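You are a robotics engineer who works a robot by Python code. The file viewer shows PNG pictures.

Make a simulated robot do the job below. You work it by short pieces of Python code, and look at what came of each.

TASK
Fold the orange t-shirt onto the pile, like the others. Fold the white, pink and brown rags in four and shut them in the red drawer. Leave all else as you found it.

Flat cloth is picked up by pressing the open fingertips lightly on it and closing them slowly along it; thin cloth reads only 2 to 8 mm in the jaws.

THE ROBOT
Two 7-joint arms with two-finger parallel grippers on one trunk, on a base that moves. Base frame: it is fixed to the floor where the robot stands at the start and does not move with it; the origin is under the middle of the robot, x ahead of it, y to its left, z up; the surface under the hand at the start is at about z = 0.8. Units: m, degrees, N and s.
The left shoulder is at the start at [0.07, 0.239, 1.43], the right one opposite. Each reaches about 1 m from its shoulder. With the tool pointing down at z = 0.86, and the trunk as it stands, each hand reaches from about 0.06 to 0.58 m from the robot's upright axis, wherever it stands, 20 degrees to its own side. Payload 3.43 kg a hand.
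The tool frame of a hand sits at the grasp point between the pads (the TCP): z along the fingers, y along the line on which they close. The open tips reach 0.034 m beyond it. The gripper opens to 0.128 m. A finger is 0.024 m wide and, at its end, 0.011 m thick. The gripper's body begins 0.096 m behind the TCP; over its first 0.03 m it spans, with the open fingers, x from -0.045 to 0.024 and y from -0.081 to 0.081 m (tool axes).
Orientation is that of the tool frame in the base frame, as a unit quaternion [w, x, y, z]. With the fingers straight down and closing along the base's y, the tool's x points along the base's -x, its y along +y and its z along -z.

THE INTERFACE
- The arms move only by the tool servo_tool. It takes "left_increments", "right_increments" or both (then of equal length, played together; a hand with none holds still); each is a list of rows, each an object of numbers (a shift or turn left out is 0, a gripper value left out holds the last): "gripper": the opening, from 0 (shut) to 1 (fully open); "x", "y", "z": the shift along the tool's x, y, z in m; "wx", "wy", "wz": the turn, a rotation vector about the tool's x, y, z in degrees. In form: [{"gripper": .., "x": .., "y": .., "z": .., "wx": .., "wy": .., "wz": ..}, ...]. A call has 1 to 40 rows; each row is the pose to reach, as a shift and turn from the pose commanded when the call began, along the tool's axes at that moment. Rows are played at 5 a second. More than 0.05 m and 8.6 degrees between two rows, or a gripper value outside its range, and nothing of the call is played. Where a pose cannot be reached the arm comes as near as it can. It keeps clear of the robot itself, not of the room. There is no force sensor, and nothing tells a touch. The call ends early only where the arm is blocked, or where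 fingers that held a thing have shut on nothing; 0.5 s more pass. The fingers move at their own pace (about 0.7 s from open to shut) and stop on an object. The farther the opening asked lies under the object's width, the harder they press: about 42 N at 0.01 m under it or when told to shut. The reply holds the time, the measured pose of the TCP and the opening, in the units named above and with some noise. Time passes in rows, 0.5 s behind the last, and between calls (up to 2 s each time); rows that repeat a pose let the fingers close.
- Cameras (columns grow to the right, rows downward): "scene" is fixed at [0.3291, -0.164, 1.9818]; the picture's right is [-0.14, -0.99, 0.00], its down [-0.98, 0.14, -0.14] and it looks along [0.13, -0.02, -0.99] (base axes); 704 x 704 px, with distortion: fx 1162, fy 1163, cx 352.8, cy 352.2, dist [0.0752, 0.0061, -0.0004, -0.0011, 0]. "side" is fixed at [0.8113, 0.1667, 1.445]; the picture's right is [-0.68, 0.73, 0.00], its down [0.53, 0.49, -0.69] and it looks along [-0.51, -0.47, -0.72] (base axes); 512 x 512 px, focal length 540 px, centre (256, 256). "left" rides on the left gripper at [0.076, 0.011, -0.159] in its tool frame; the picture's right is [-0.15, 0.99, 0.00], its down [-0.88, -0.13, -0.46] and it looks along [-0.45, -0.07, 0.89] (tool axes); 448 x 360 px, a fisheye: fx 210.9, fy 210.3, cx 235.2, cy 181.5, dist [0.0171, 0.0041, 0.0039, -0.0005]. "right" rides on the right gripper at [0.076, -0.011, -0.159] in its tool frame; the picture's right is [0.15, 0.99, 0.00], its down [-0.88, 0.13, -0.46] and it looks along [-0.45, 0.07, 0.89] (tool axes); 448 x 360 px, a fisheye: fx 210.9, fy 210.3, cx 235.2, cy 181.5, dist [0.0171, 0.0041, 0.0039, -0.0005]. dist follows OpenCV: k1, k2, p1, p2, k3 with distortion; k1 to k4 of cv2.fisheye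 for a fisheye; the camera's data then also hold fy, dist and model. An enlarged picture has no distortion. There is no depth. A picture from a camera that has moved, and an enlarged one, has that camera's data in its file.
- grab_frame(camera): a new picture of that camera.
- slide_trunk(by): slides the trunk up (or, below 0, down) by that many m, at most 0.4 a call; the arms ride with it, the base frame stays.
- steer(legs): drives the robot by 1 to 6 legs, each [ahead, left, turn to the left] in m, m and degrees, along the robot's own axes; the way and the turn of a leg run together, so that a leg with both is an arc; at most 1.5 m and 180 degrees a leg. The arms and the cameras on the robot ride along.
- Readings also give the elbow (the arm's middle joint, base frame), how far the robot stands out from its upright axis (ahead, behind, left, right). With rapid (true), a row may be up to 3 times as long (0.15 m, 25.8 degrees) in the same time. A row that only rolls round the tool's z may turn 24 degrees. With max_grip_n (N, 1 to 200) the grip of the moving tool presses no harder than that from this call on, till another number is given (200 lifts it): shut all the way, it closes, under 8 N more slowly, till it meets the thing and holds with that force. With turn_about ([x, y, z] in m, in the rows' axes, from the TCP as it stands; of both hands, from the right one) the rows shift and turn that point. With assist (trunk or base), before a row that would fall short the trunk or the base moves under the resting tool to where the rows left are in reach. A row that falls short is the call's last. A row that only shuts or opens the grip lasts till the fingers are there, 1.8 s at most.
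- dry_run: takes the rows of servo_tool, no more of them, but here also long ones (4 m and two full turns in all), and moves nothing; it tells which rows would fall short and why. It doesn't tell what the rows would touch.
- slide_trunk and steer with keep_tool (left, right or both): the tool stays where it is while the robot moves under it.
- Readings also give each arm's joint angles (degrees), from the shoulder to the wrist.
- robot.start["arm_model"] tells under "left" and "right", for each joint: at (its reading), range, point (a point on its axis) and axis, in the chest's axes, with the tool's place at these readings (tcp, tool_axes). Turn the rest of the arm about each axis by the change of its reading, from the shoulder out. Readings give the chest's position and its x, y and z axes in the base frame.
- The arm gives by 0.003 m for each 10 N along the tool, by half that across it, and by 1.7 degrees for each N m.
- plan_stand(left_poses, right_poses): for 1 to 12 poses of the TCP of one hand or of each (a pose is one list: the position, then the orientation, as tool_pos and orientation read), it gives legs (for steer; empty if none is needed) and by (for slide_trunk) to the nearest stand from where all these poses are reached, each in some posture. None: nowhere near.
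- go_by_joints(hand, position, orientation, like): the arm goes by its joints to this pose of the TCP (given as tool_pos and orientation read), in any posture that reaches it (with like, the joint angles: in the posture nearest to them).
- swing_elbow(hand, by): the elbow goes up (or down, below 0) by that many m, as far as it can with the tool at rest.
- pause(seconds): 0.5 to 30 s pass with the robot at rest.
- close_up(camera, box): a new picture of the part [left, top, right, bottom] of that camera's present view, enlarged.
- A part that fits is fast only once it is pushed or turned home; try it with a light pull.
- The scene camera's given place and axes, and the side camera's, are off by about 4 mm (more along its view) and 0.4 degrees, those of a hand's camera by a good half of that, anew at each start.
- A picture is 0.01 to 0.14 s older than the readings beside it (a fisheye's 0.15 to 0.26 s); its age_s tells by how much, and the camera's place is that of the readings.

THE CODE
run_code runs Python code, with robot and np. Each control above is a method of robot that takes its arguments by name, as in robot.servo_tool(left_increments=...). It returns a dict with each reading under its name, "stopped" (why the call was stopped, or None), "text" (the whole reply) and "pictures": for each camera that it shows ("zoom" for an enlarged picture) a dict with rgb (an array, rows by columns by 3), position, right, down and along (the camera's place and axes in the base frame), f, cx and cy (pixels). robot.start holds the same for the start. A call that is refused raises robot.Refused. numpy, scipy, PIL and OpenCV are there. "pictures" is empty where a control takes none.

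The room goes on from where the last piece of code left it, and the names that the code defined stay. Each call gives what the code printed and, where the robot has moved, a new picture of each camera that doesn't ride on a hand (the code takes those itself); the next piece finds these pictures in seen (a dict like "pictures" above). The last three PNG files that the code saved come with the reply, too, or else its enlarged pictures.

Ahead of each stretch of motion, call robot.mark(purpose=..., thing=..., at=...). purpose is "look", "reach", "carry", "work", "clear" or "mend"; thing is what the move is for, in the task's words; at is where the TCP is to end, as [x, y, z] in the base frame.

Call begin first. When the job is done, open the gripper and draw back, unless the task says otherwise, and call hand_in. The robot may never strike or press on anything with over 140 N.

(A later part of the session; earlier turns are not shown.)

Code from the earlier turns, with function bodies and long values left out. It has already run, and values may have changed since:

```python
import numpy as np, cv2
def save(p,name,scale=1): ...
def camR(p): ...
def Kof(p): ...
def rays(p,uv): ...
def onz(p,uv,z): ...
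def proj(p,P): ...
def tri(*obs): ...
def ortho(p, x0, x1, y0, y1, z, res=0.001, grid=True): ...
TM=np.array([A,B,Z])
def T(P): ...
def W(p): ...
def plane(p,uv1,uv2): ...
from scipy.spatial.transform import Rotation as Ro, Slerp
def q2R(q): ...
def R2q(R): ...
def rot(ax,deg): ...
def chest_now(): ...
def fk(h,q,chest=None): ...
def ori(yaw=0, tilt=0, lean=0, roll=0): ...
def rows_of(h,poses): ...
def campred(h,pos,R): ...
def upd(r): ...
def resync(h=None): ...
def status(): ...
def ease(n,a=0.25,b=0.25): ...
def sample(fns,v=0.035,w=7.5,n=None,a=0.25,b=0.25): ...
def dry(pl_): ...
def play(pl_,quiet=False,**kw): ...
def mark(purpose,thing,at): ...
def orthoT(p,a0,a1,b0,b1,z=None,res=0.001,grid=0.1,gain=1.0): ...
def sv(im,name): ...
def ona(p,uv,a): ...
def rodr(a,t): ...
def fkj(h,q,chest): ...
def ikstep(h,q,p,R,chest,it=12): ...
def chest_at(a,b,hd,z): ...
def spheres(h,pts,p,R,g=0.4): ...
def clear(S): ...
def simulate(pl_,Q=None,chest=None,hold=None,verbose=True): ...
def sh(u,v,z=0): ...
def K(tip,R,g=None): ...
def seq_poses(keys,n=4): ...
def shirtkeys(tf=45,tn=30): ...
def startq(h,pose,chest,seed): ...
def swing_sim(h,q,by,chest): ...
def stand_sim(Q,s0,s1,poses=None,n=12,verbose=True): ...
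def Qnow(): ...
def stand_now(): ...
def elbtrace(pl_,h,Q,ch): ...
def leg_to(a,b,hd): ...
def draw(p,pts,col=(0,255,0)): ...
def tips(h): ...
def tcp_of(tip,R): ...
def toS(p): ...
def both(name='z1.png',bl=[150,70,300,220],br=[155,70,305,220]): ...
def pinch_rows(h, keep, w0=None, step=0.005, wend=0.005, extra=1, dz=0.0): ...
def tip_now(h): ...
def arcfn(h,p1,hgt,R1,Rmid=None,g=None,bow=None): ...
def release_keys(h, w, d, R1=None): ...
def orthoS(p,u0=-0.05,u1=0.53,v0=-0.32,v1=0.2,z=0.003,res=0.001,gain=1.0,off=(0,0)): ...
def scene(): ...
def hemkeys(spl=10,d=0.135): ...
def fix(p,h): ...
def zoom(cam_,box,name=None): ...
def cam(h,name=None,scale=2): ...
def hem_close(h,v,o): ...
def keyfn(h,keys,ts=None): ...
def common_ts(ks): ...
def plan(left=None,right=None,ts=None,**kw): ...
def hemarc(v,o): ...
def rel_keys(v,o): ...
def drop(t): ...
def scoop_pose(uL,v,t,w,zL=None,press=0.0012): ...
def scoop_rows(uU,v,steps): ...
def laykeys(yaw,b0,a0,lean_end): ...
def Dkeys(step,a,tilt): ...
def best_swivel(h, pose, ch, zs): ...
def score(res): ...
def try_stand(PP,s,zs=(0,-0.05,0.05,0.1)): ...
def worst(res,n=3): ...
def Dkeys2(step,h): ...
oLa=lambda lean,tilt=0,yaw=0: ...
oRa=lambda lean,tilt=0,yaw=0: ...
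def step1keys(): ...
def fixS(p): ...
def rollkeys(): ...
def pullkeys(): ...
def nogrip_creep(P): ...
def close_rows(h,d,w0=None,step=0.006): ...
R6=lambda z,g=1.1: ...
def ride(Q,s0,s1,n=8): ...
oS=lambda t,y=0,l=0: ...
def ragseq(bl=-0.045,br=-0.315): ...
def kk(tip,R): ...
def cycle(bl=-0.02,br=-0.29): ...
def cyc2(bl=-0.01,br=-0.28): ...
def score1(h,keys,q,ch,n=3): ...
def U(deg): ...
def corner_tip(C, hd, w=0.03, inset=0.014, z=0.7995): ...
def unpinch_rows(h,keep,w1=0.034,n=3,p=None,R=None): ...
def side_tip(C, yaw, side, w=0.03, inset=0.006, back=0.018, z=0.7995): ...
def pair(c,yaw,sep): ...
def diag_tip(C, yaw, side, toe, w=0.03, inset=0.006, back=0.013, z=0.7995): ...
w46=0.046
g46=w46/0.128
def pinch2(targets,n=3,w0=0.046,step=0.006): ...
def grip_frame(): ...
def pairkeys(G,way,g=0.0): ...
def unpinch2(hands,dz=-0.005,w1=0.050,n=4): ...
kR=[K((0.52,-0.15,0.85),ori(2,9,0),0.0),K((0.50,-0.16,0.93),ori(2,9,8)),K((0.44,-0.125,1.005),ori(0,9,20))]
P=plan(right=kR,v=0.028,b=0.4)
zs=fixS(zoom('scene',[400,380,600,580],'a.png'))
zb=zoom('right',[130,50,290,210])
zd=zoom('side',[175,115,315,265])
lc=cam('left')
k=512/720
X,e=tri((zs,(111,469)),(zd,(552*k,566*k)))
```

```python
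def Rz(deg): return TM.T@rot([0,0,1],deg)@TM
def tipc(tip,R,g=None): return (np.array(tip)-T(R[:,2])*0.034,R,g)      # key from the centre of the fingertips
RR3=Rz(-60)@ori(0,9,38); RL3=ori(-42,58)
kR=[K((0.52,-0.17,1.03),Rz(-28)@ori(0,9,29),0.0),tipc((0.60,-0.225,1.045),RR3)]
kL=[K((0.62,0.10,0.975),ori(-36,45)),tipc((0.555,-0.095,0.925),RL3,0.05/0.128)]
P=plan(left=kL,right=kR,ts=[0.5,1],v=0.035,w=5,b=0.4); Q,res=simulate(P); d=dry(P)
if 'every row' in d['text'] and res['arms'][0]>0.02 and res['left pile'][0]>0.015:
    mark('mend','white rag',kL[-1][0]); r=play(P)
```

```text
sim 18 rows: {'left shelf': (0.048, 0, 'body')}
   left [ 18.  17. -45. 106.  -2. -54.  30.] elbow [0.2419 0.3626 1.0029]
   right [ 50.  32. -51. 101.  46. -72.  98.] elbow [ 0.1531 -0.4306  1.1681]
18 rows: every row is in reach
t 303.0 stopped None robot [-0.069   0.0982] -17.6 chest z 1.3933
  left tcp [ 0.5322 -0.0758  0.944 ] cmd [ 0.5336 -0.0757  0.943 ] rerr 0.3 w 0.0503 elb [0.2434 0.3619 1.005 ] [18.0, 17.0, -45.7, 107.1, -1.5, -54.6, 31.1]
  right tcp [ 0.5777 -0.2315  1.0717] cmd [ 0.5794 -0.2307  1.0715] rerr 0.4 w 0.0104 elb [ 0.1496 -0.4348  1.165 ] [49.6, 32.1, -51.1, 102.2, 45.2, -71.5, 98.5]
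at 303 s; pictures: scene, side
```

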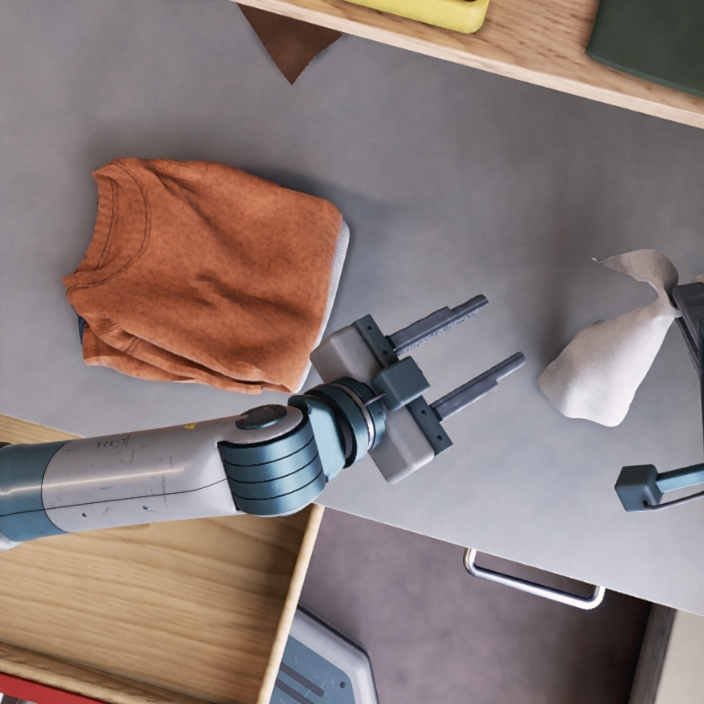

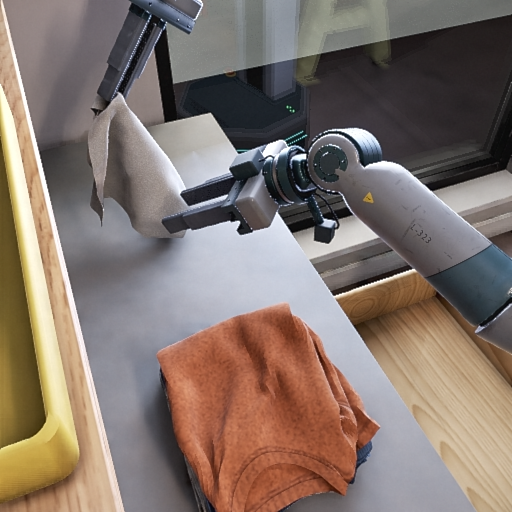

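```python
zs=fixS(zoom('scene',[500,230,704,434])); zd=zoom('side',[50,80,220,250]); zl=zoom('left',[130,60,330,260])
sv(zs['rgb'],'a.png'); sv(cv2.resize(np.clip(zd['rgb']*1.2,0,255).astype(np.uint8),None,fx=1.5,fy=1.5,interpolation=cv2.INTER_CUBIC),'b.png'); lc=cam('left'); sv(np.hstack([cv2.resize(zl['rgb'],(720,720),interpolation=cv2.INTER_CUBIC),cv2.resize(lc['rgb'],(896,720),interpolation=cv2.INTER_CUBIC)]),'c.png')
```

```text
at 303 s; pictures: a.png, b.png, c.png
```

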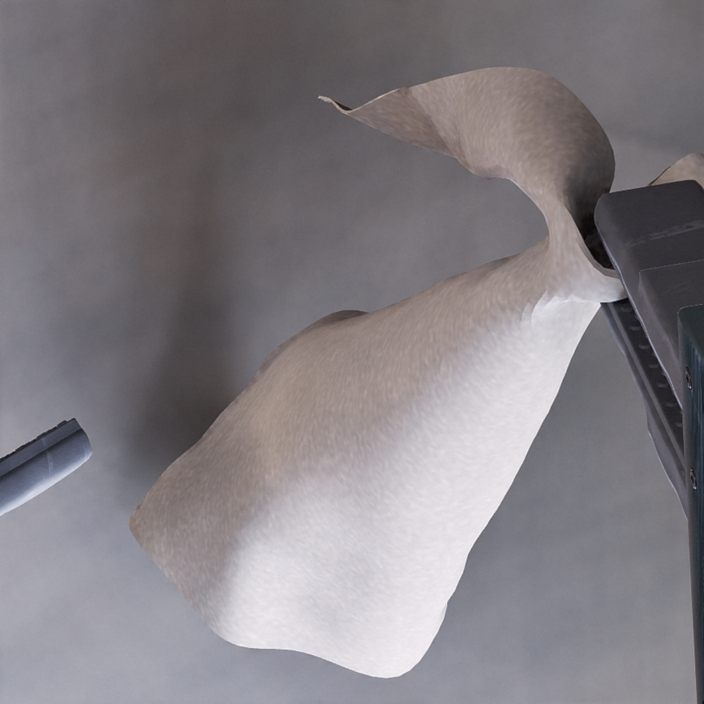

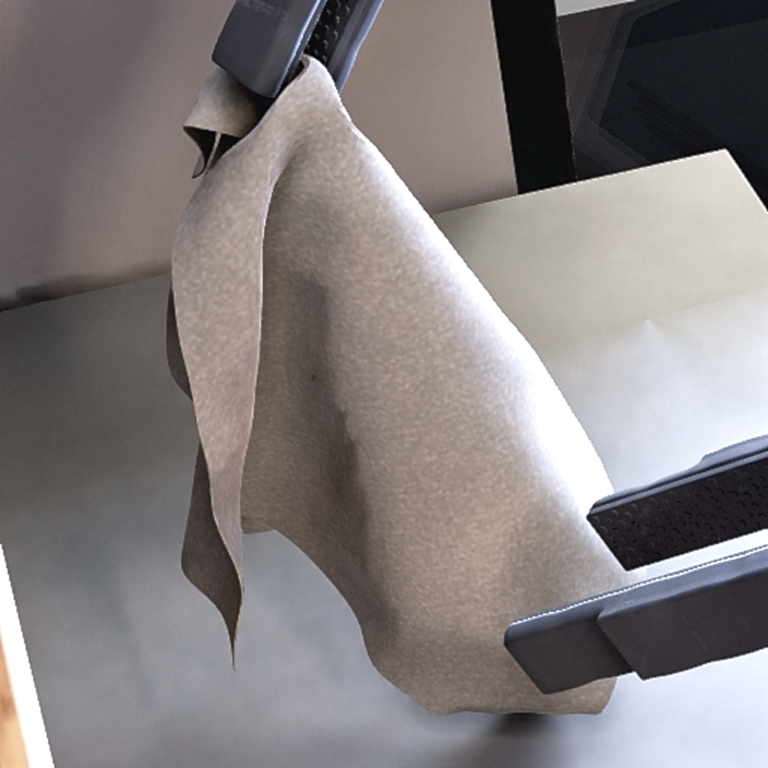

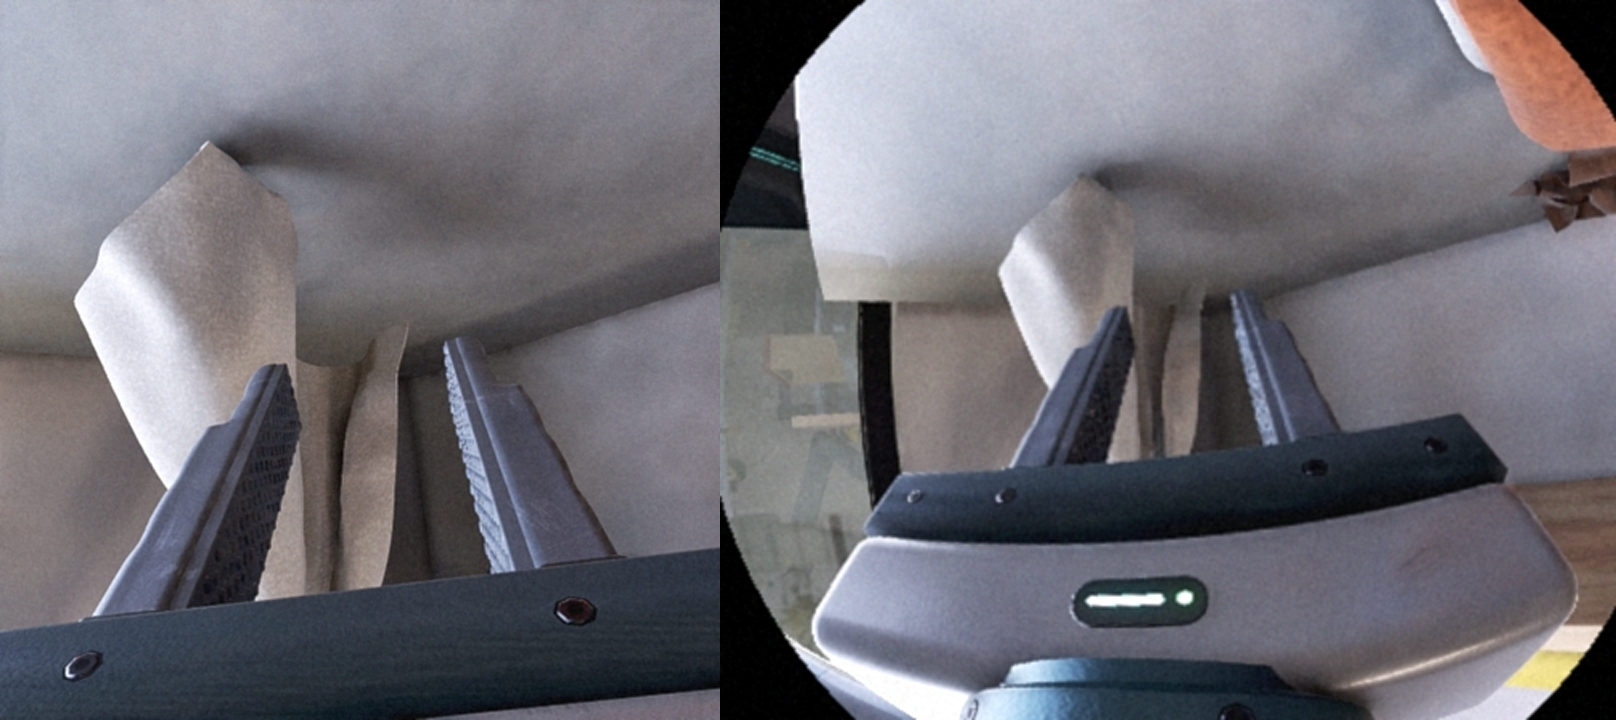

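```python
k=448/720
X,e=tri((zs,(319,97)),(zd,(233/1.5,669/1.5)),(zl,(407*k,321*k))); Xc=T(X); print('corner',Xc,e)
X,e=tri((zs,(319,97)),(zl,(407*k,321*k))); print(T(X),e)
for z in (0.87,0.89,0.91,0.93):
    pts=onz(zs,[(352,114),(405,140),(455,157),(405,87),(470,70)],z); print(z,T(pts)[:,:2].round(3).tolist(),(proj(zd,pts)*1.5).round().tolist(),(proj(zl,pts)/k).round().tolist())
```

```text
corner [ 0.6578 -0.1711  0.8694] [0.001300618386367072, 0.0024420490222526485, 0.0020356383862724643]
[ 0.6593 -0.1712  0.867 ] [0.000400954791162586, 0.00040095479116262784]
0.87 [[0.657, -0.181], [0.653, -0.197], [0.653, -0.212], [0.668, -0.193], [0.678, -0.21]] [[229.0, 656.0], [229.0, 625.0], [223.0, 598.0], [188.0, 642.0], [151.0, 620.0]] [[393.0, 331.0], [369.0, 338.0], [351.0, 345.0], [392.0, 339.0], [385.0, 348.0]]
0.89 [[0.651, -0.178], [0.648, -0.194], [0.647, -0.208], [0.663, -0.19], [0.672, -0.206]] [[234.0, 614.0], [234.0, 583.0], [228.0, 557.0], [194.0, 601.0], [156.0, 579.0]] [[394.0, 364.0], [371.0, 371.0], [353.0, 377.0], [394.0, 371.0], [386.0, 378.0]]
0.91 [[0.646, -0.175], [0.643, -0.19], [0.642, -0.204], [0.657, -0.187], [0.667, -0.203]] [[240.0, 571.0], [239.0, 541.0], [233.0, 515.0], [199.0, 558.0], [162.0, 537.0]] [[396.0, 398.0], [372.0, 404.0], [354.0, 409.0], [395.0, 404.0], [387.0, 410.0]]
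0.93 [[0.641, -0.172], [0.638, -0.187], [0.637, -0.201], [0.652, -0.183], [0.661, -0.199]] [[246.0, 526.0], [245.0, 496.0], [239.0, 471.0], [205.0, 513.0], [168.0, 492.0]] [[397.0, 435.0], [373.0, 440.0], [355.0, 444.0], [396.0, 438.0], [389.0, 442.0]]
at 303 s; pictures: none, as the robot has not moved
```

```python
RL4=ori(-58,62); tc=np.array([0.665,-0.199,0.879]); zax=T(RL4[:,2])
kL=[tipc(tc-0.055*zax,RL4,0.042/0.128),tipc(tc,RL4,0.036/0.128)]
P=plan(left=kL,v=0.03,w=6,b=0.5); p_,R_,_=P['left'][-1]; P['left']+=[(p_,R_,0.0)]
Q,res=simulate(P)
mark('mend','white rag',kL[-1][0]); r=play(P)
zd=zoom('side',[50,80,220,250],'a.png'); zl=zoom('left',[150,80,310,240],'b.png')
```

```text
sim 9 rows: {'left pile': (0.035, 4, 'cam')}
   left [ 41.  13. -63.  66.  30. -19.  14.] elbow [0.3675 0.2882 1.0837]
t 305.6 stopped None robot [-0.0689  0.0982] -17.6 chest z 1.3933
  left tcp [ 0.6485 -0.1738  0.8954] cmd [ 0.6491 -0.1735  0.895 ] rerr 0.2 w 0.0019 elb [0.3629 0.2883 1.081 ] [40.3, 13.0, -61.4, 67.1, 29.0, -20.0, 13.1]
  right tcp [ 0.5777 -0.2317  1.0716] cmd [ 0.5794 -0.2307  1.0715] rerr 0.4 w 0.0104 elb [ 0.1487 -0.4352  1.165 ] [49.5, 32.2, -51.1, 102.3, 45.2, -71.6, 98.6]
at 307 s; pictures: scene, side, a.png, b.png
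```

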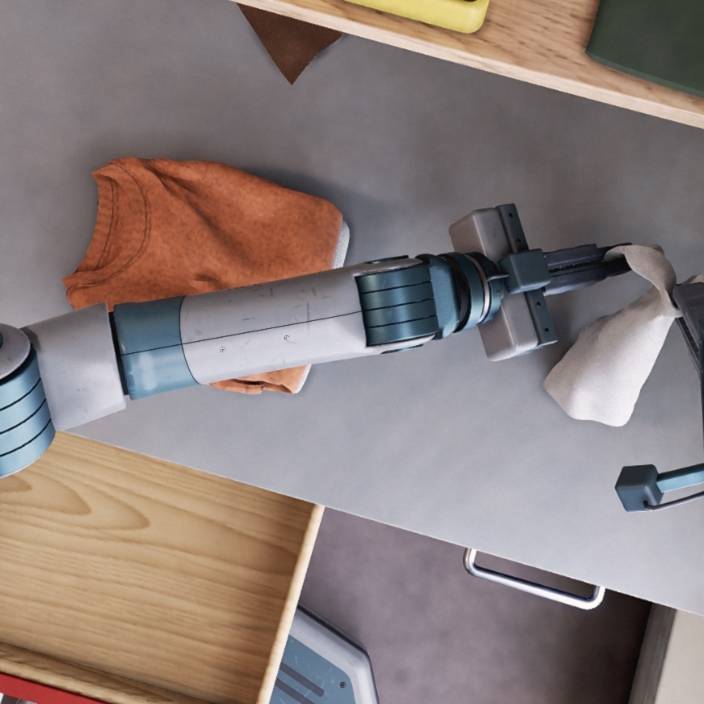

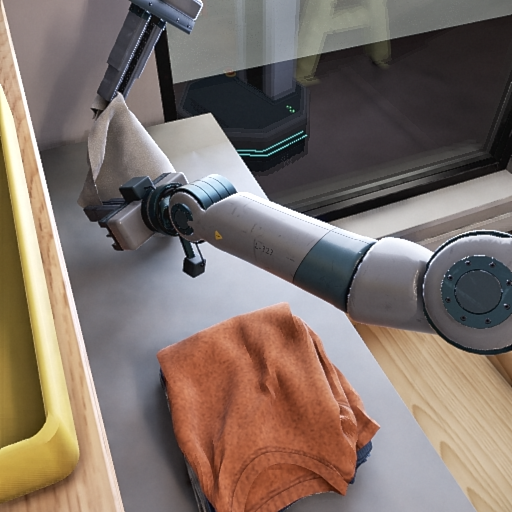

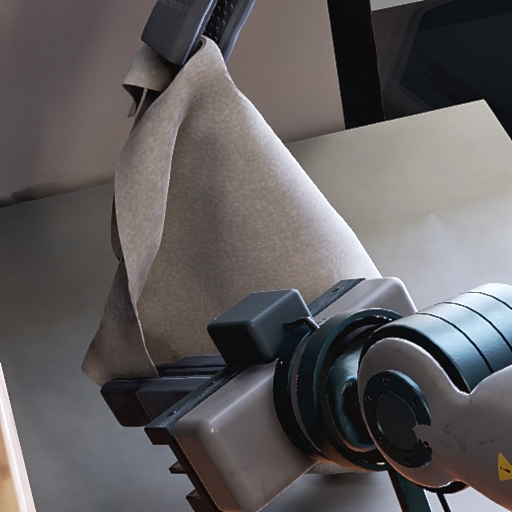

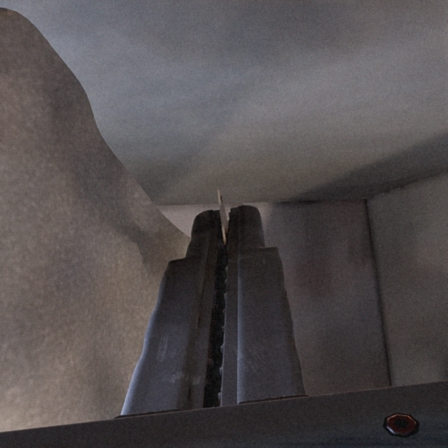

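```python
RL5=oLa(-10,45); RR5=ori(0,42,3,90)
kL=[tipc((0.655,-0.115,0.945),Ro.from_matrix([RL4,RL5]).mean().as_matrix(),0.0),tipc((0.63,-0.072,1.058),RL5)]
kR=[tipc((0.615,-0.255,1.04),Rz(-76)@ori(0,4,40),0.0),tipc((0.625,-0.272,1.028),RR5)]
P=plan(left=kL,right=kR,ts=[0.5,1],v=0.03,w=6.5,b=0.4); Q,res=simulate(P); d=dry(P)
tips=lambda ps:np.array([T(p+R[:,2]*0.028) for p,R,g in ps]); print(np.linalg.norm(tips(P['left'])-tips(P['right']),axis=1).round(3))
if 'every row' in d['text'] and res['arms'][0]>0.02 and res['left pile'][0]>0.015 and res['left shelf'][0]>0.02:
    mark('mend','white rag',kL[-1][0]); r=play(P)
    lc=cam('left'); rc=cam('right'); sv(cv2.resize(np.hstack([lc['rgb'],rc['rgb']]),None,fx=1.7,fy=1.7,interpolation=cv2.INTER_CUBIC),'h.png')
```

```text
sim 13 rows: {'left pile': (0.048, 1, 'cam')}
   left [ 59.  18. -73. 105.  16. -97.   2.] elbow [0.4479 0.2971 1.187 ]
   right [ 45.  29. -45.  97.  34. -71. 119.] elbow [ 0.1474 -0.4115  1.1371]
13 rows: every row is in reach
[0.182 0.179 0.177 0.176 0.176 0.177 0.178 0.181 0.186 0.192 0.197 0.202
 0.203]
t 309.9 stopped None robot [-0.069   0.0982] -17.6 chest z 1.3945
  left tcp [ 0.6042 -0.0684  1.0825] cmd [ 0.606  -0.0678  1.0817] rerr 0.3 w 0.0019 elb [0.4465 0.295  1.189 ] [59.2, 17.8, -73.5, 105.2, 16.1, -97.1, 3.3]
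  right tcp [ 0.6005 -0.2733  1.0538] cmd [ 0.6022 -0.2733  1.0532] rerr 0.1 w 0.0104 elb [ 0.1416 -0.4121  1.134 ] [44.1, 28.9, -44.2, 98.4, 33.8, -71.6, 119.3]
at 311 s; pictures: scene, side, h.png
```

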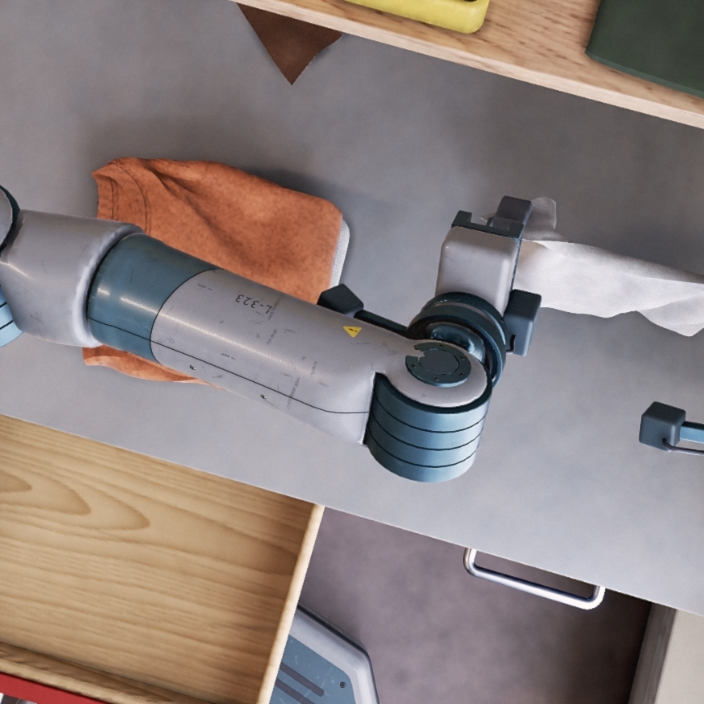

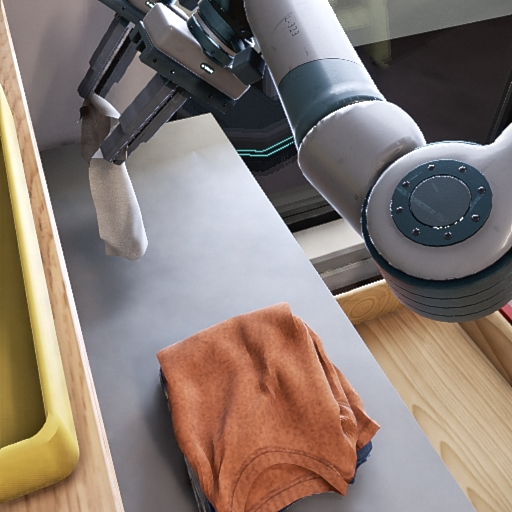

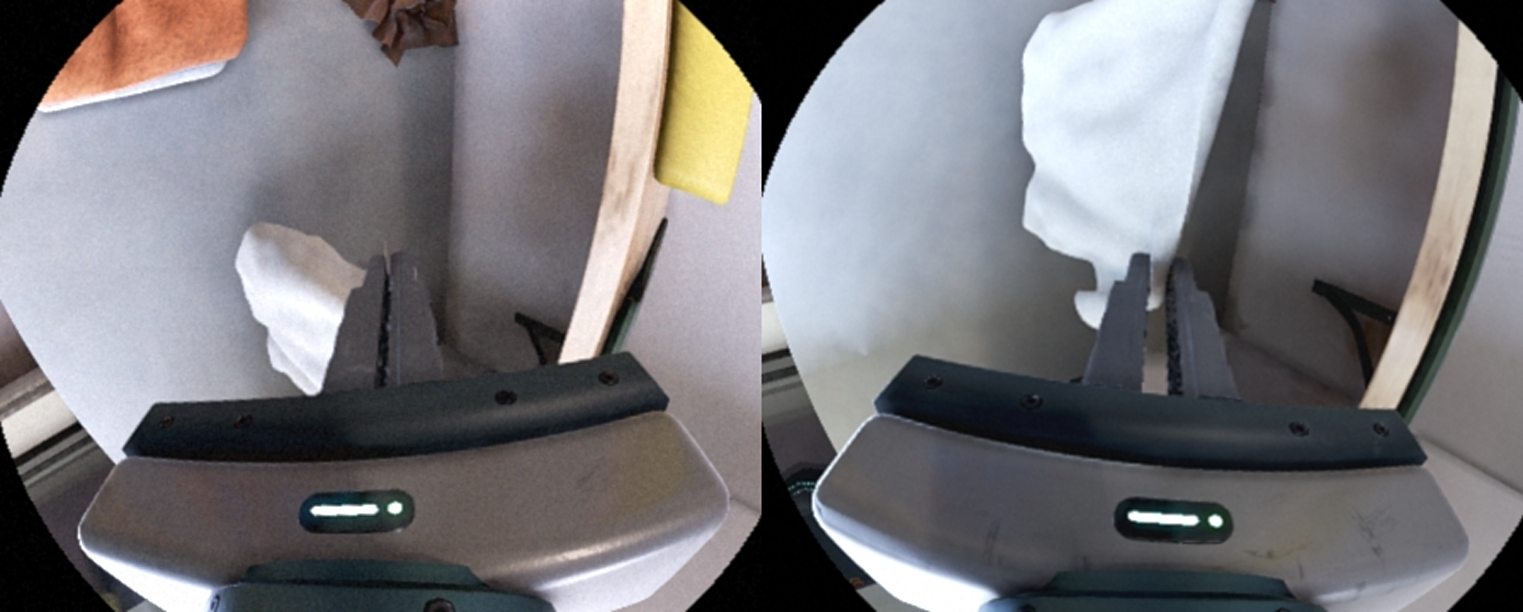

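```python
zs=fixS(zoom('scene',[490,160,704,374],'a.png')); zd=zoom('side',[20,80,210,270]); zr=zoom('right',[100,0,330,230]); zl=zoom('left',[120,110,270,260])
sv(cv2.resize(np.clip(zd['rgb']*1.2,0,255).astype(np.uint8),None,fx=1.5,fy=1.5,interpolation=cv2.INTER_CUBIC),'b.png'); sv(cv2.resize(np.hstack([zl['rgb'],zr['rgb']]),None,fx=1.6,fy=1.6,interpolation=cv2.INTER_CUBIC),'c.png')
```

```text
at 312 s; pictures: a.png, b.png, c.png
```

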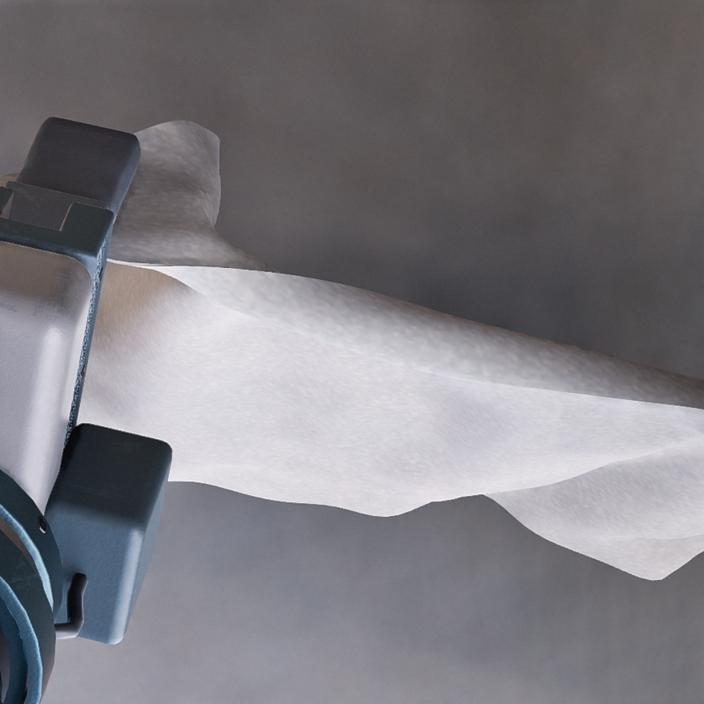

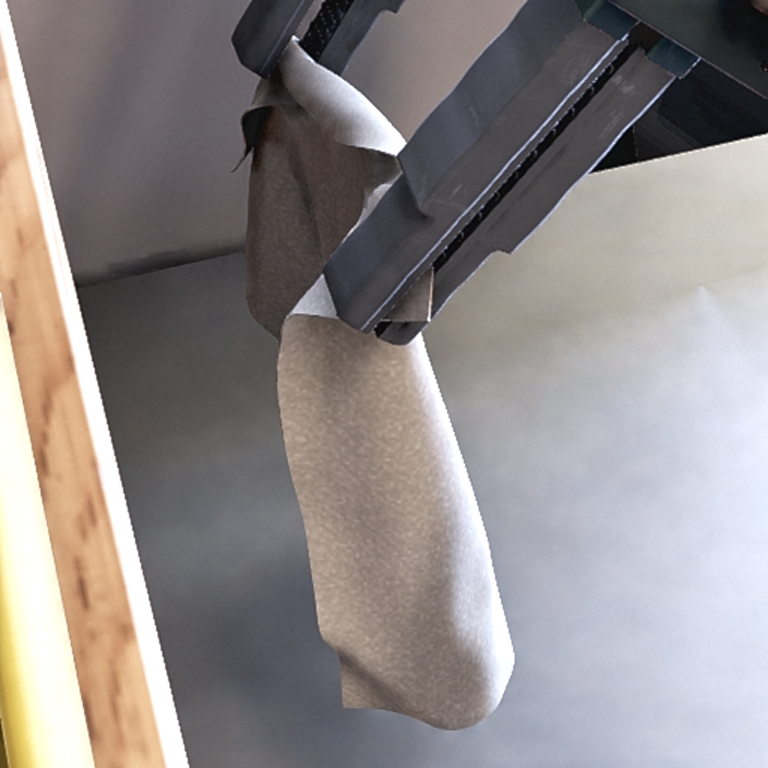

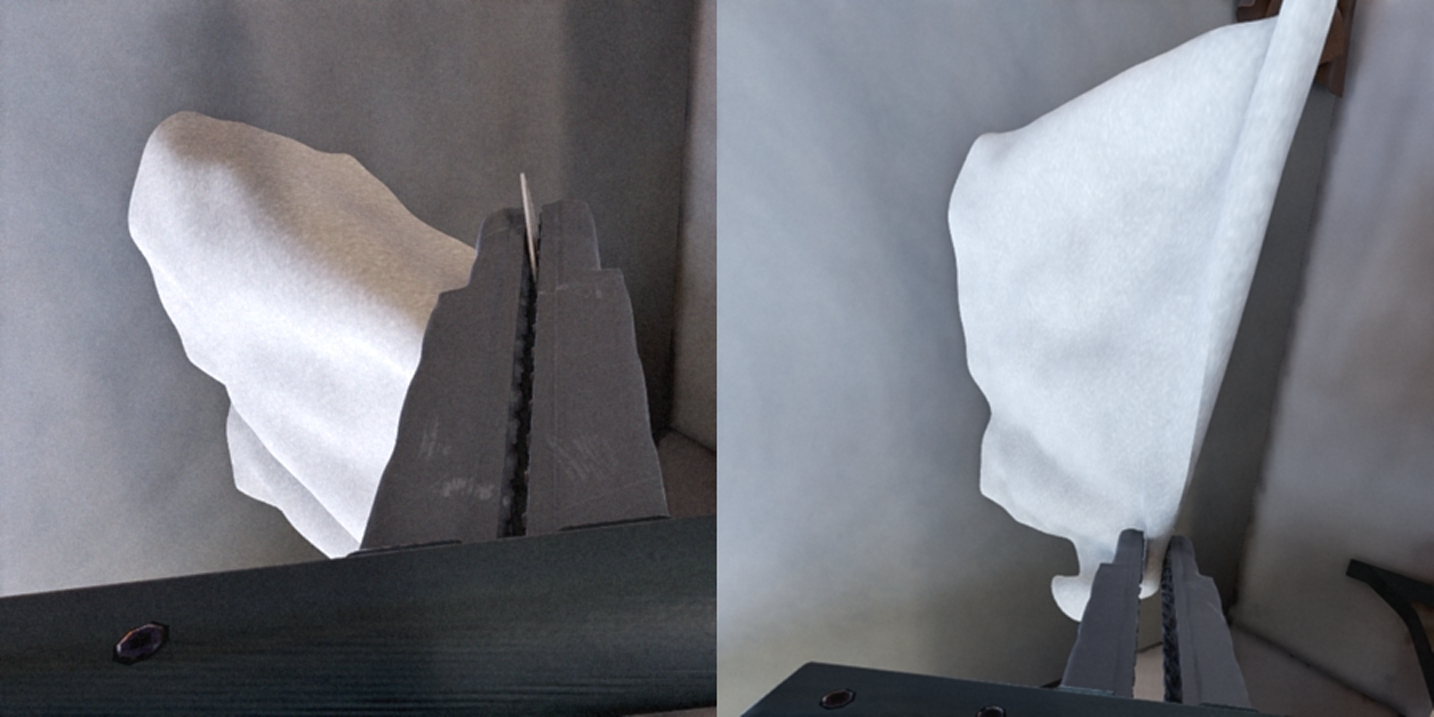

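```python
kL=[tipc((0.665,-0.066,1.04),oLa(-2,47,6),0.0),tipc((0.60,-0.062,0.985),oLa(5,45,12)),tipc((0.50,-0.06,0.915),oLa(5,42,14)),tipc((0.40,-0.058,0.872),oLa(5,40,14))]
kR=[tipc((0.655,-0.272,1.01),ori(3,44,5,90),0.0),tipc((0.595,-0.27,0.96),ori(5,40,6,90)),tipc((0.51,-0.268,0.895),ori(6,32,6,90)),tipc((0.42,-0.266,0.858),ori(6,25,6,90))]
P=plan(left=kL,right=kR,v=0.032,b=0.35); Q,res=simulate(P); d=dry(P)
print(np.linalg.norm(tips(P['left'])-tips(P['right']),axis=1).round(3))
if 'every row' in d['text'] and res['arms'][0]>0.012 and res['left shelf'][0]>0.02:
    mark('mend','white rag',kL[-1][0]); r=play(P)
    s=fixS(scene()); zd=zoom('side',[70,130,290,320])
    sv(np.hstack([orthoT(p,0.33,0.78,-0.42,0.03,z=0.803,res=0.0007,grid=0.05) for p in (s,zd)]),'a.png')
```

```text
sim 18 rows: {'left lim': (3.093, 17, 'j6')}
   left [  59.   -1. -110.   99.   33. -112.   46.] elbow [0.4052 0.165  1.1664]
   right [ 26.  41. -48. 109.  41. -69. 116.] elbow [ 0.0064 -0.4503  1.1019]
18 rows: every row is in reach
[0.204 0.205 0.207 0.209 0.209 0.209 0.209 0.209 0.209 0.209 0.209 0.209
 0.209 0.209 0.209 0.209 0.209 0.209]
t 316.2 stopped None robot [-0.0689  0.0982] -17.6 chest z 1.3932
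  left tcp [ 0.378  -0.0657  0.899 ] cmd [ 0.3793 -0.0655  0.8979] rerr 0.2 w 0.0019 elb [0.3869 0.1807 1.134 ] [53.7, 0.7, -103.4, 98.9, 25.5, -115.6, 39.4]
  right tcp [ 0.4051 -0.2709  0.8883] cmd [ 0.406  -0.2707  0.8886] rerr 0.2 w 0.0104 elb [ 0.0033 -0.4531  1.101 ] [25.8, 41.8, -48.1, 109.2, 40.9, -69.2, 117.0]
at 316 s; pictures: scene, side, a.png
```

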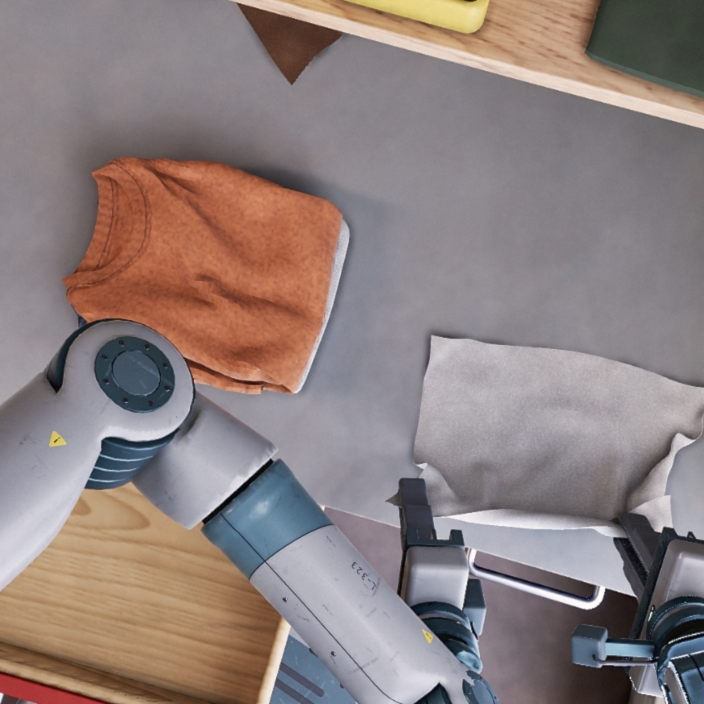

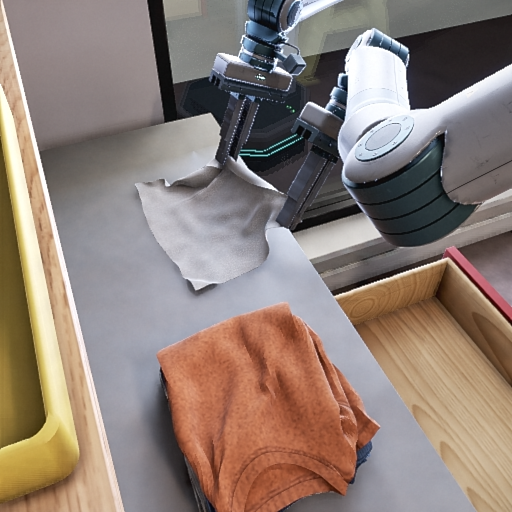

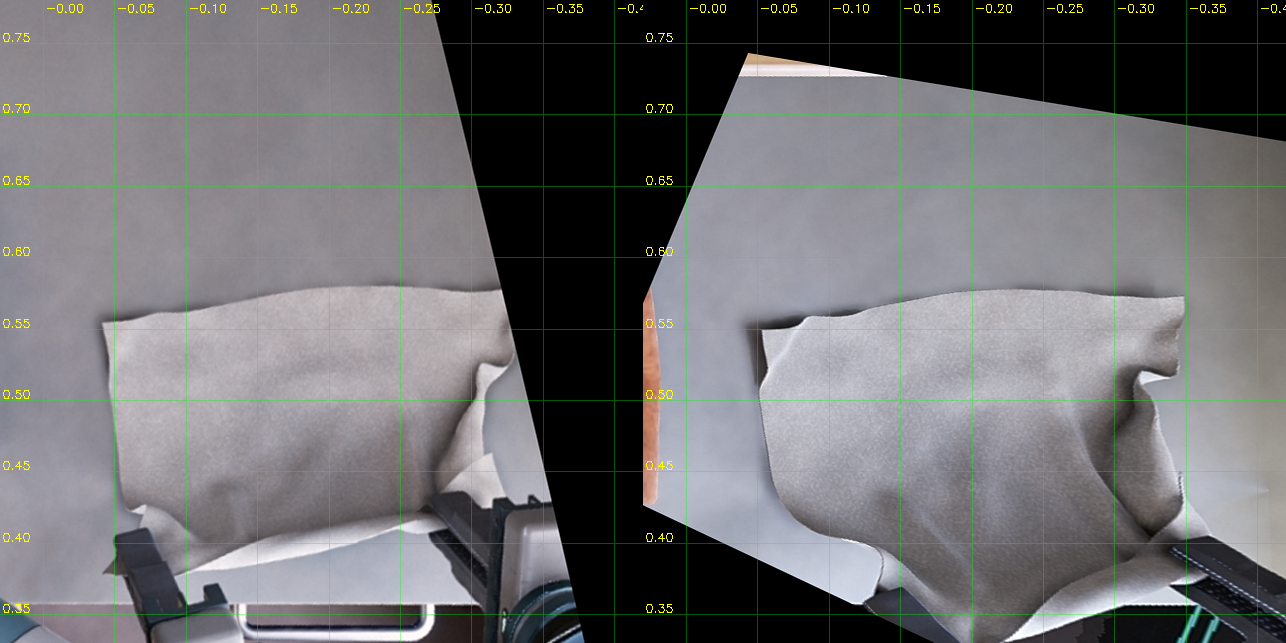

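```python
kL=[tipc((0.455,-0.062,0.872),oLa(4,26,6),0.0),tipc((0.505,-0.065,0.848),oLa(6,12,4)),tipc((0.534,-0.067,0.812),oLa(8,3,4))]
kR=[tipc((0.455,-0.271,0.852),ori(4,17,3,90),0.0),tipc((0.492,-0.276,0.835),ori(2,8,0,90)),tipc((0.514,-0.279,0.809),ori(0,1,-3,90))]
P=plan(left=kL,right=kR,v=0.022,w=5,b=0.4); Q,res=simulate(P); d=dry(P)
print(np.linalg.norm(tips(P['left'])-tips(P['right']),axis=1).round(3))
if 'every row' in d['text'] and res['arms'][0]>0.008:
    mark('work','white rag',kL[-1][0]); r=play(P)
    s=fixS(scene()); zd=zoom('side',[90,150,290,320],'b.png'); za,zb=both('z1.png',[110,40,330,260],[130,40,350,260])
    sv(np.hstack([orthoT(p,0.38,0.68,-0.38,-0.0,z=0.804,res=0.0005,grid=0.05) for p in (s,zd)]),'a.png')
```

```text
sim 11 rows: {'left lim': (0.902, 0, 'j6'), 'arms': (0.033, 10, 'body/cam')}
   left [ 60.   6. -88.  63.  59. -84.  -8.] elbow [0.4266 0.2067 1.1774]
   right [ 46.  19. -57.  68.  44. -87. 110.] elbow [ 0.1879 -0.3521  1.1219]
11 rows: every row is in reach
[0.209 0.209 0.209 0.21  0.211 0.211 0.211 0.211 0.212 0.212 0.212]
t 318.9 stopped None robot [-0.0689  0.0982] -17.6 chest z 1.3934
  left tcp [ 0.5315 -0.0718  0.847 ] cmd [ 0.5326 -0.0718  0.8456] rerr 0.3 w 0.0019 elb [0.4284 0.208  1.18  ] [60.0, 6.0, -88.7, 64.6, 59.2, -83.5, -6.5]
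  right tcp [ 0.5119 -0.2767  0.8438] cmd [ 0.5134 -0.2772  0.8429] rerr 0.4 w 0.0104 elb [ 0.1798 -0.3578  1.118 ] [45.4, 20.4, -56.1, 70.4, 43.2, -87.4, 110.8]
at 319 s; pictures: scene, side, b.png, z1.png, a.png
```

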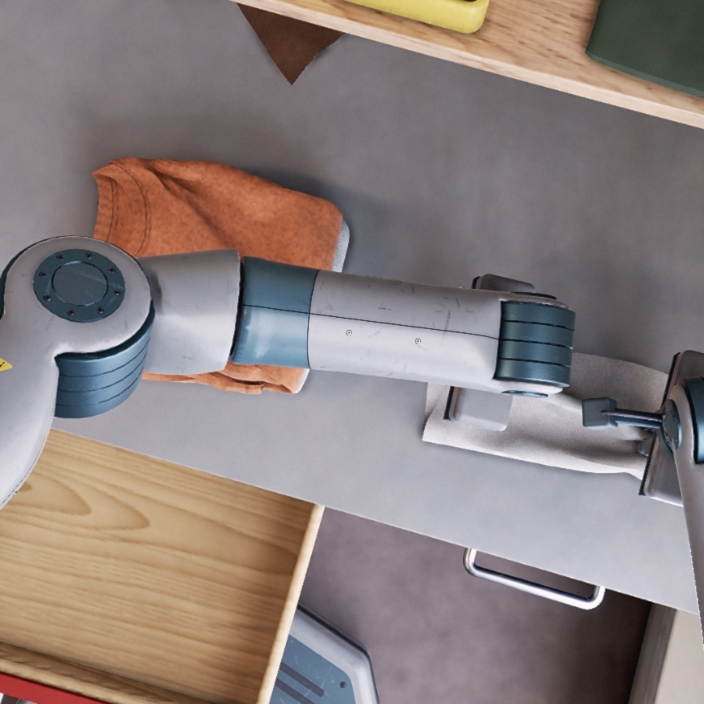

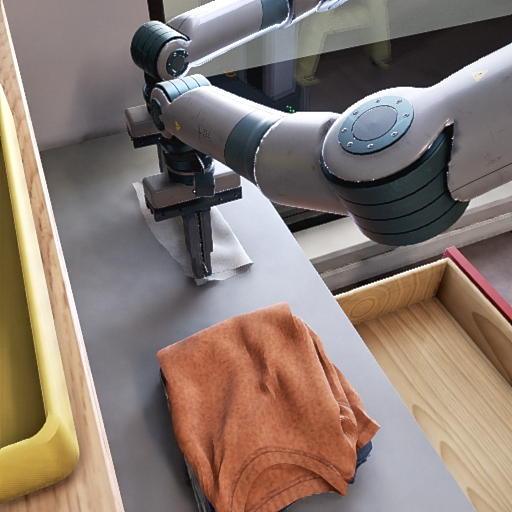

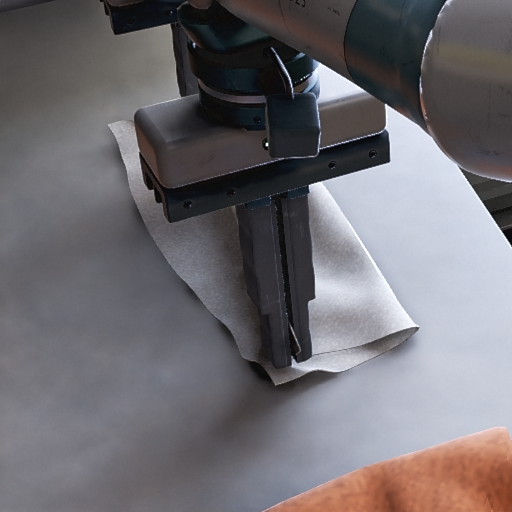

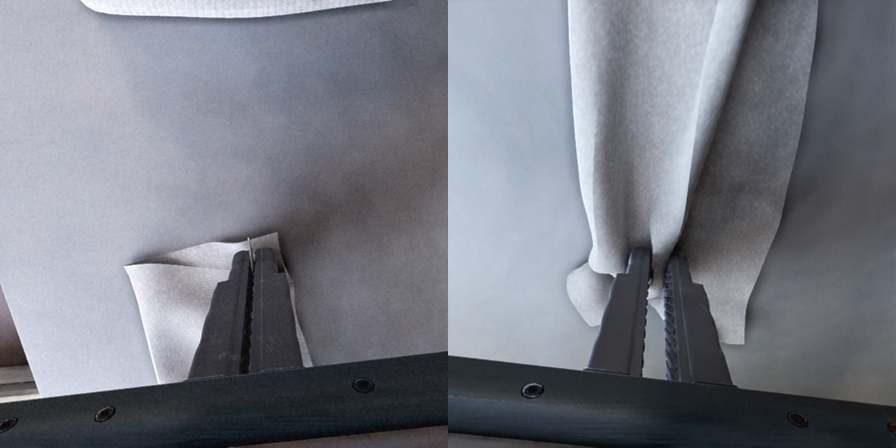

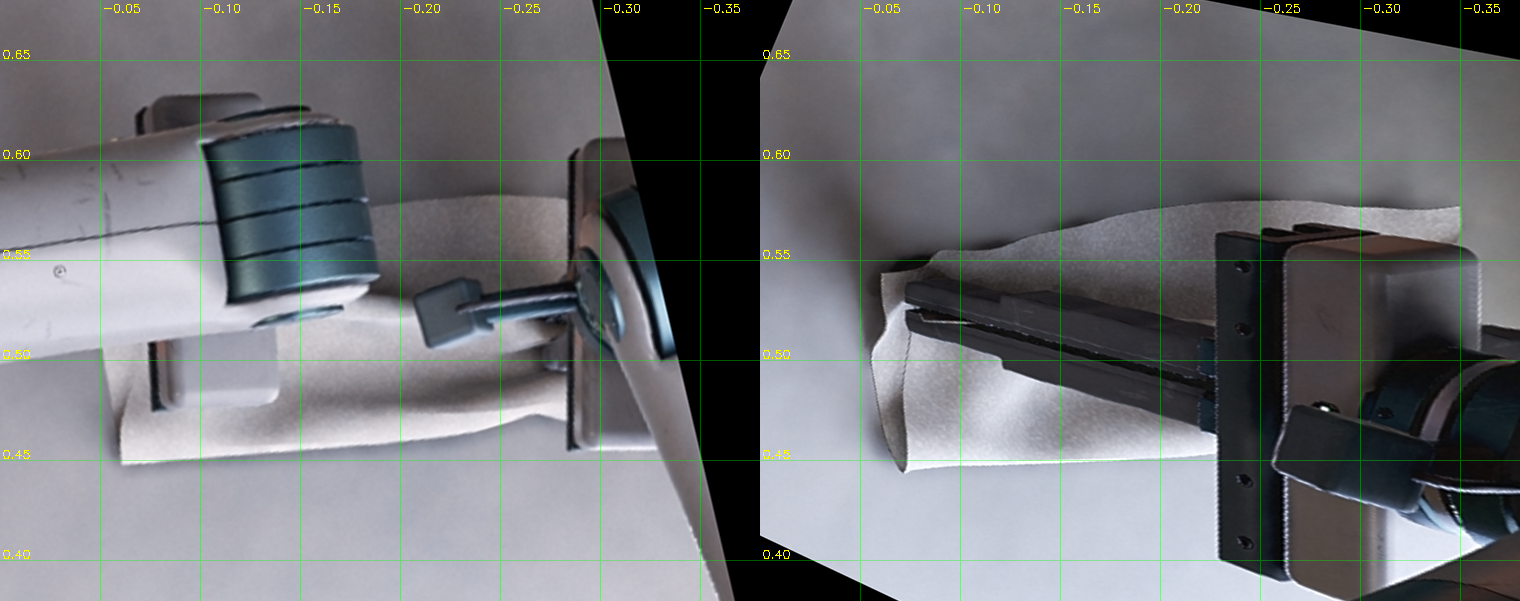

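```python
C2=np.array([0.55,-0.052]); C3=np.array([0.576,-0.347]); yw=4
RL2=ori(yw-45,18); RR2=ori(yw+45,18)
kL=[tipc((0.49,-0.066,0.85),oLa(3,12,0),0.0),tipc((0.42,-0.066,0.845),oLa(-3,22,0))]
kR=[tipc((0.48,-0.277,0.84),ori(0,6,0,90),0.0),tipc((0.42,-0.275,0.84),ori(0,14,0,90))]
P=plan(left=kL,right=kR,v=0.03,w=6,b=0.4)
for h in P:
    p_,R_,_=P[h][-1]; P[h]+=[(p_+W([0,0,0.002]),R_,0.02/0.128),(p_+W([0,0,0.008]),R_,0.04/0.128)]
Q,res=simulate(P)
mark('mend','white rag',kL[-1][0]); r=play(P,quiet=True)
tL2=corner_tip(C2,yw-135,w46,0.013); tR2=corner_tip(C3,yw+135,w46,0.013)
kL=[tipc((0.43,-0.064,0.885),oLa(-5,22,5),g46),tipc((0.47,-0.07,0.885),ori(-62,20)),K(tL2+[-0.004,0.003,0.05],RL2,g46)]
kR=[tipc((0.425,-0.285,0.885),ori(0,14,0,72),g46),tipc((0.48,-0.305,0.885),ori(10,17,0,15)),K(tR2+[-0.004,-0.003,0.05],RR2,g46)]
P=plan(left=kL,right=kR,v=0.04,w=8.3,a=0.1,b=0.15); Q,res=simulate(P); d=dry(P)
if 'every row' in d['text'] and res['arms'][0]>0.012 and res['right glass'][0]>0.01:
    mark('reach','white rag',kL[-1][0]); r=play(P)
    za,zb=both('z1.png',[110,30,340,260],[120,30,350,260]); zd=zoom('side',[90,150,290,320],'b.png')
```

```text
sim 9 rows: {'arms': (0.038, 0, 'body/cam')}
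   left [ 56.  13. -97. 105.  33. -91.  24.] elbow [0.4257 0.2679 1.1538]
   right [ 32.  36. -52. 104.  40. -84. 122.] elbow [ 0.0579 -0.4311  1.0997]
sim 19 rows: {}
   left [ 50.  18. -76.  90.  40. -77.  45.] elbow [0.4107 0.3087 1.1314]
   right [ 57.  33. -74.  67.  77. -63. -37.] elbow [ 0.1715 -0.4403  1.1982]
19 rows: every row is in reach
t 325.4 stopped None robot [-0.0689  0.0982] -17.6 chest z 1.3931
  left tcp [ 0.5209 -0.0764  0.8869] cmd [ 0.5223 -0.0761  0.8852] rerr 0.3 w 0.0462 elb [0.4094 0.3069 1.131 ] [49.9, 17.8, -75.5, 90.9, 39.3, -77.8, 45.8]
  right tcp [ 0.544  -0.3259  0.8862] cmd [ 0.5448 -0.3264  0.8852] rerr 0.3 w 0.0459 elb [ 0.1707 -0.4429  1.199 ] [57.6, 33.0, -74.1, 68.0, 76.7, -62.7, -36.6]
at 325 s; pictures: scene, side, z1.png, b.png
```

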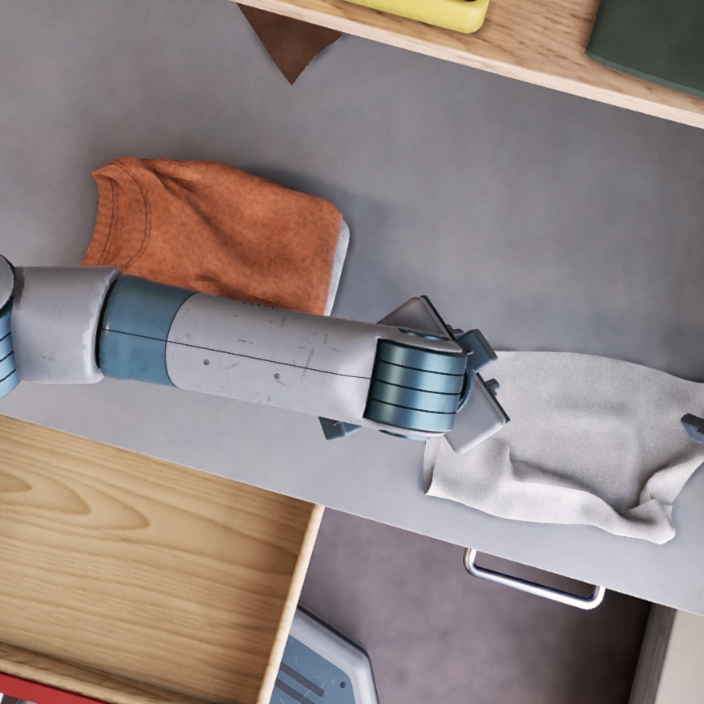

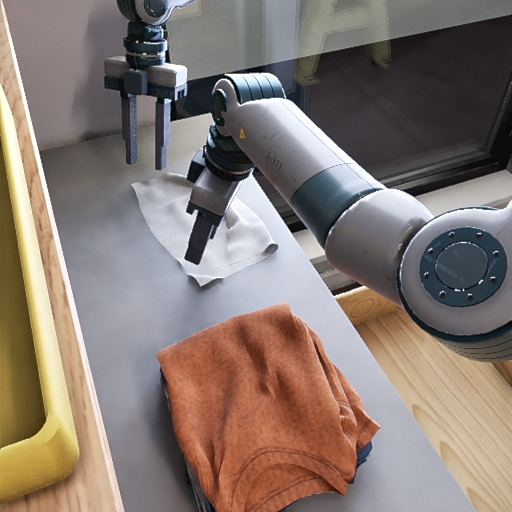

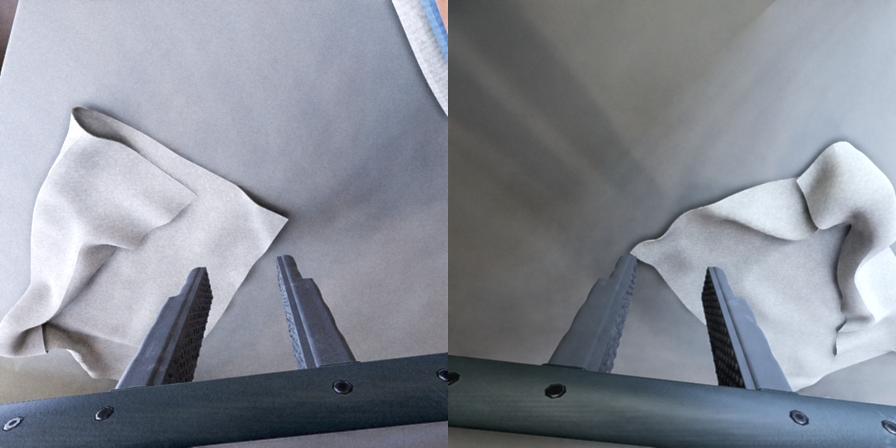

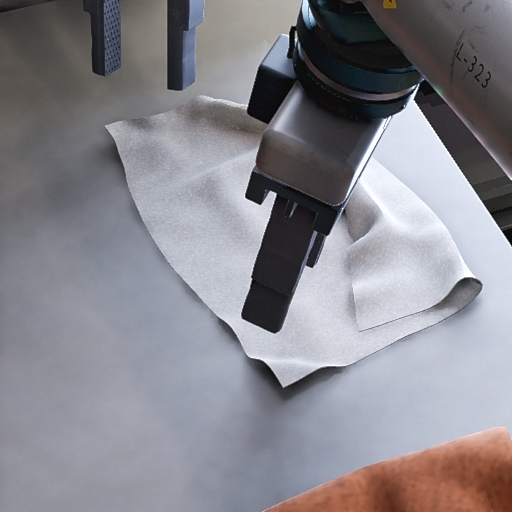

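```python
X,e=tri((za,(288,219)),(zd,(283,388))); C2=T(X); print(C2,e,T(onz(za,[[288,219]],0.804)))
X,e=tri((zb,(630-448,251)),(zd,(105,126))); C3=T(X); print(C3,e,T(onz(zb,[[630-448,251]],0.804)))
sv(np.hstack([orthoT(za,0.38,0.62,-0.22,-0.02,z=0.805,res=0.0004,grid=0.02),orthoT(zb,0.38,0.62,-0.40,-0.20,z=0.805,res=0.0004,grid=0.02)]),'a.png')
```

```text
[ 0.5408 -0.0458  0.8139] [0.0020270278496838257, 0.0020270278496837173] [[ 0.5442 -0.047   0.804 ]]
[ 0.5815 -0.3316  0.8172] [0.0007264932626701813, 0.0007264932626699701] [[ 0.5896 -0.3256  0.804 ]]
at 325 s; pictures: a.png
```

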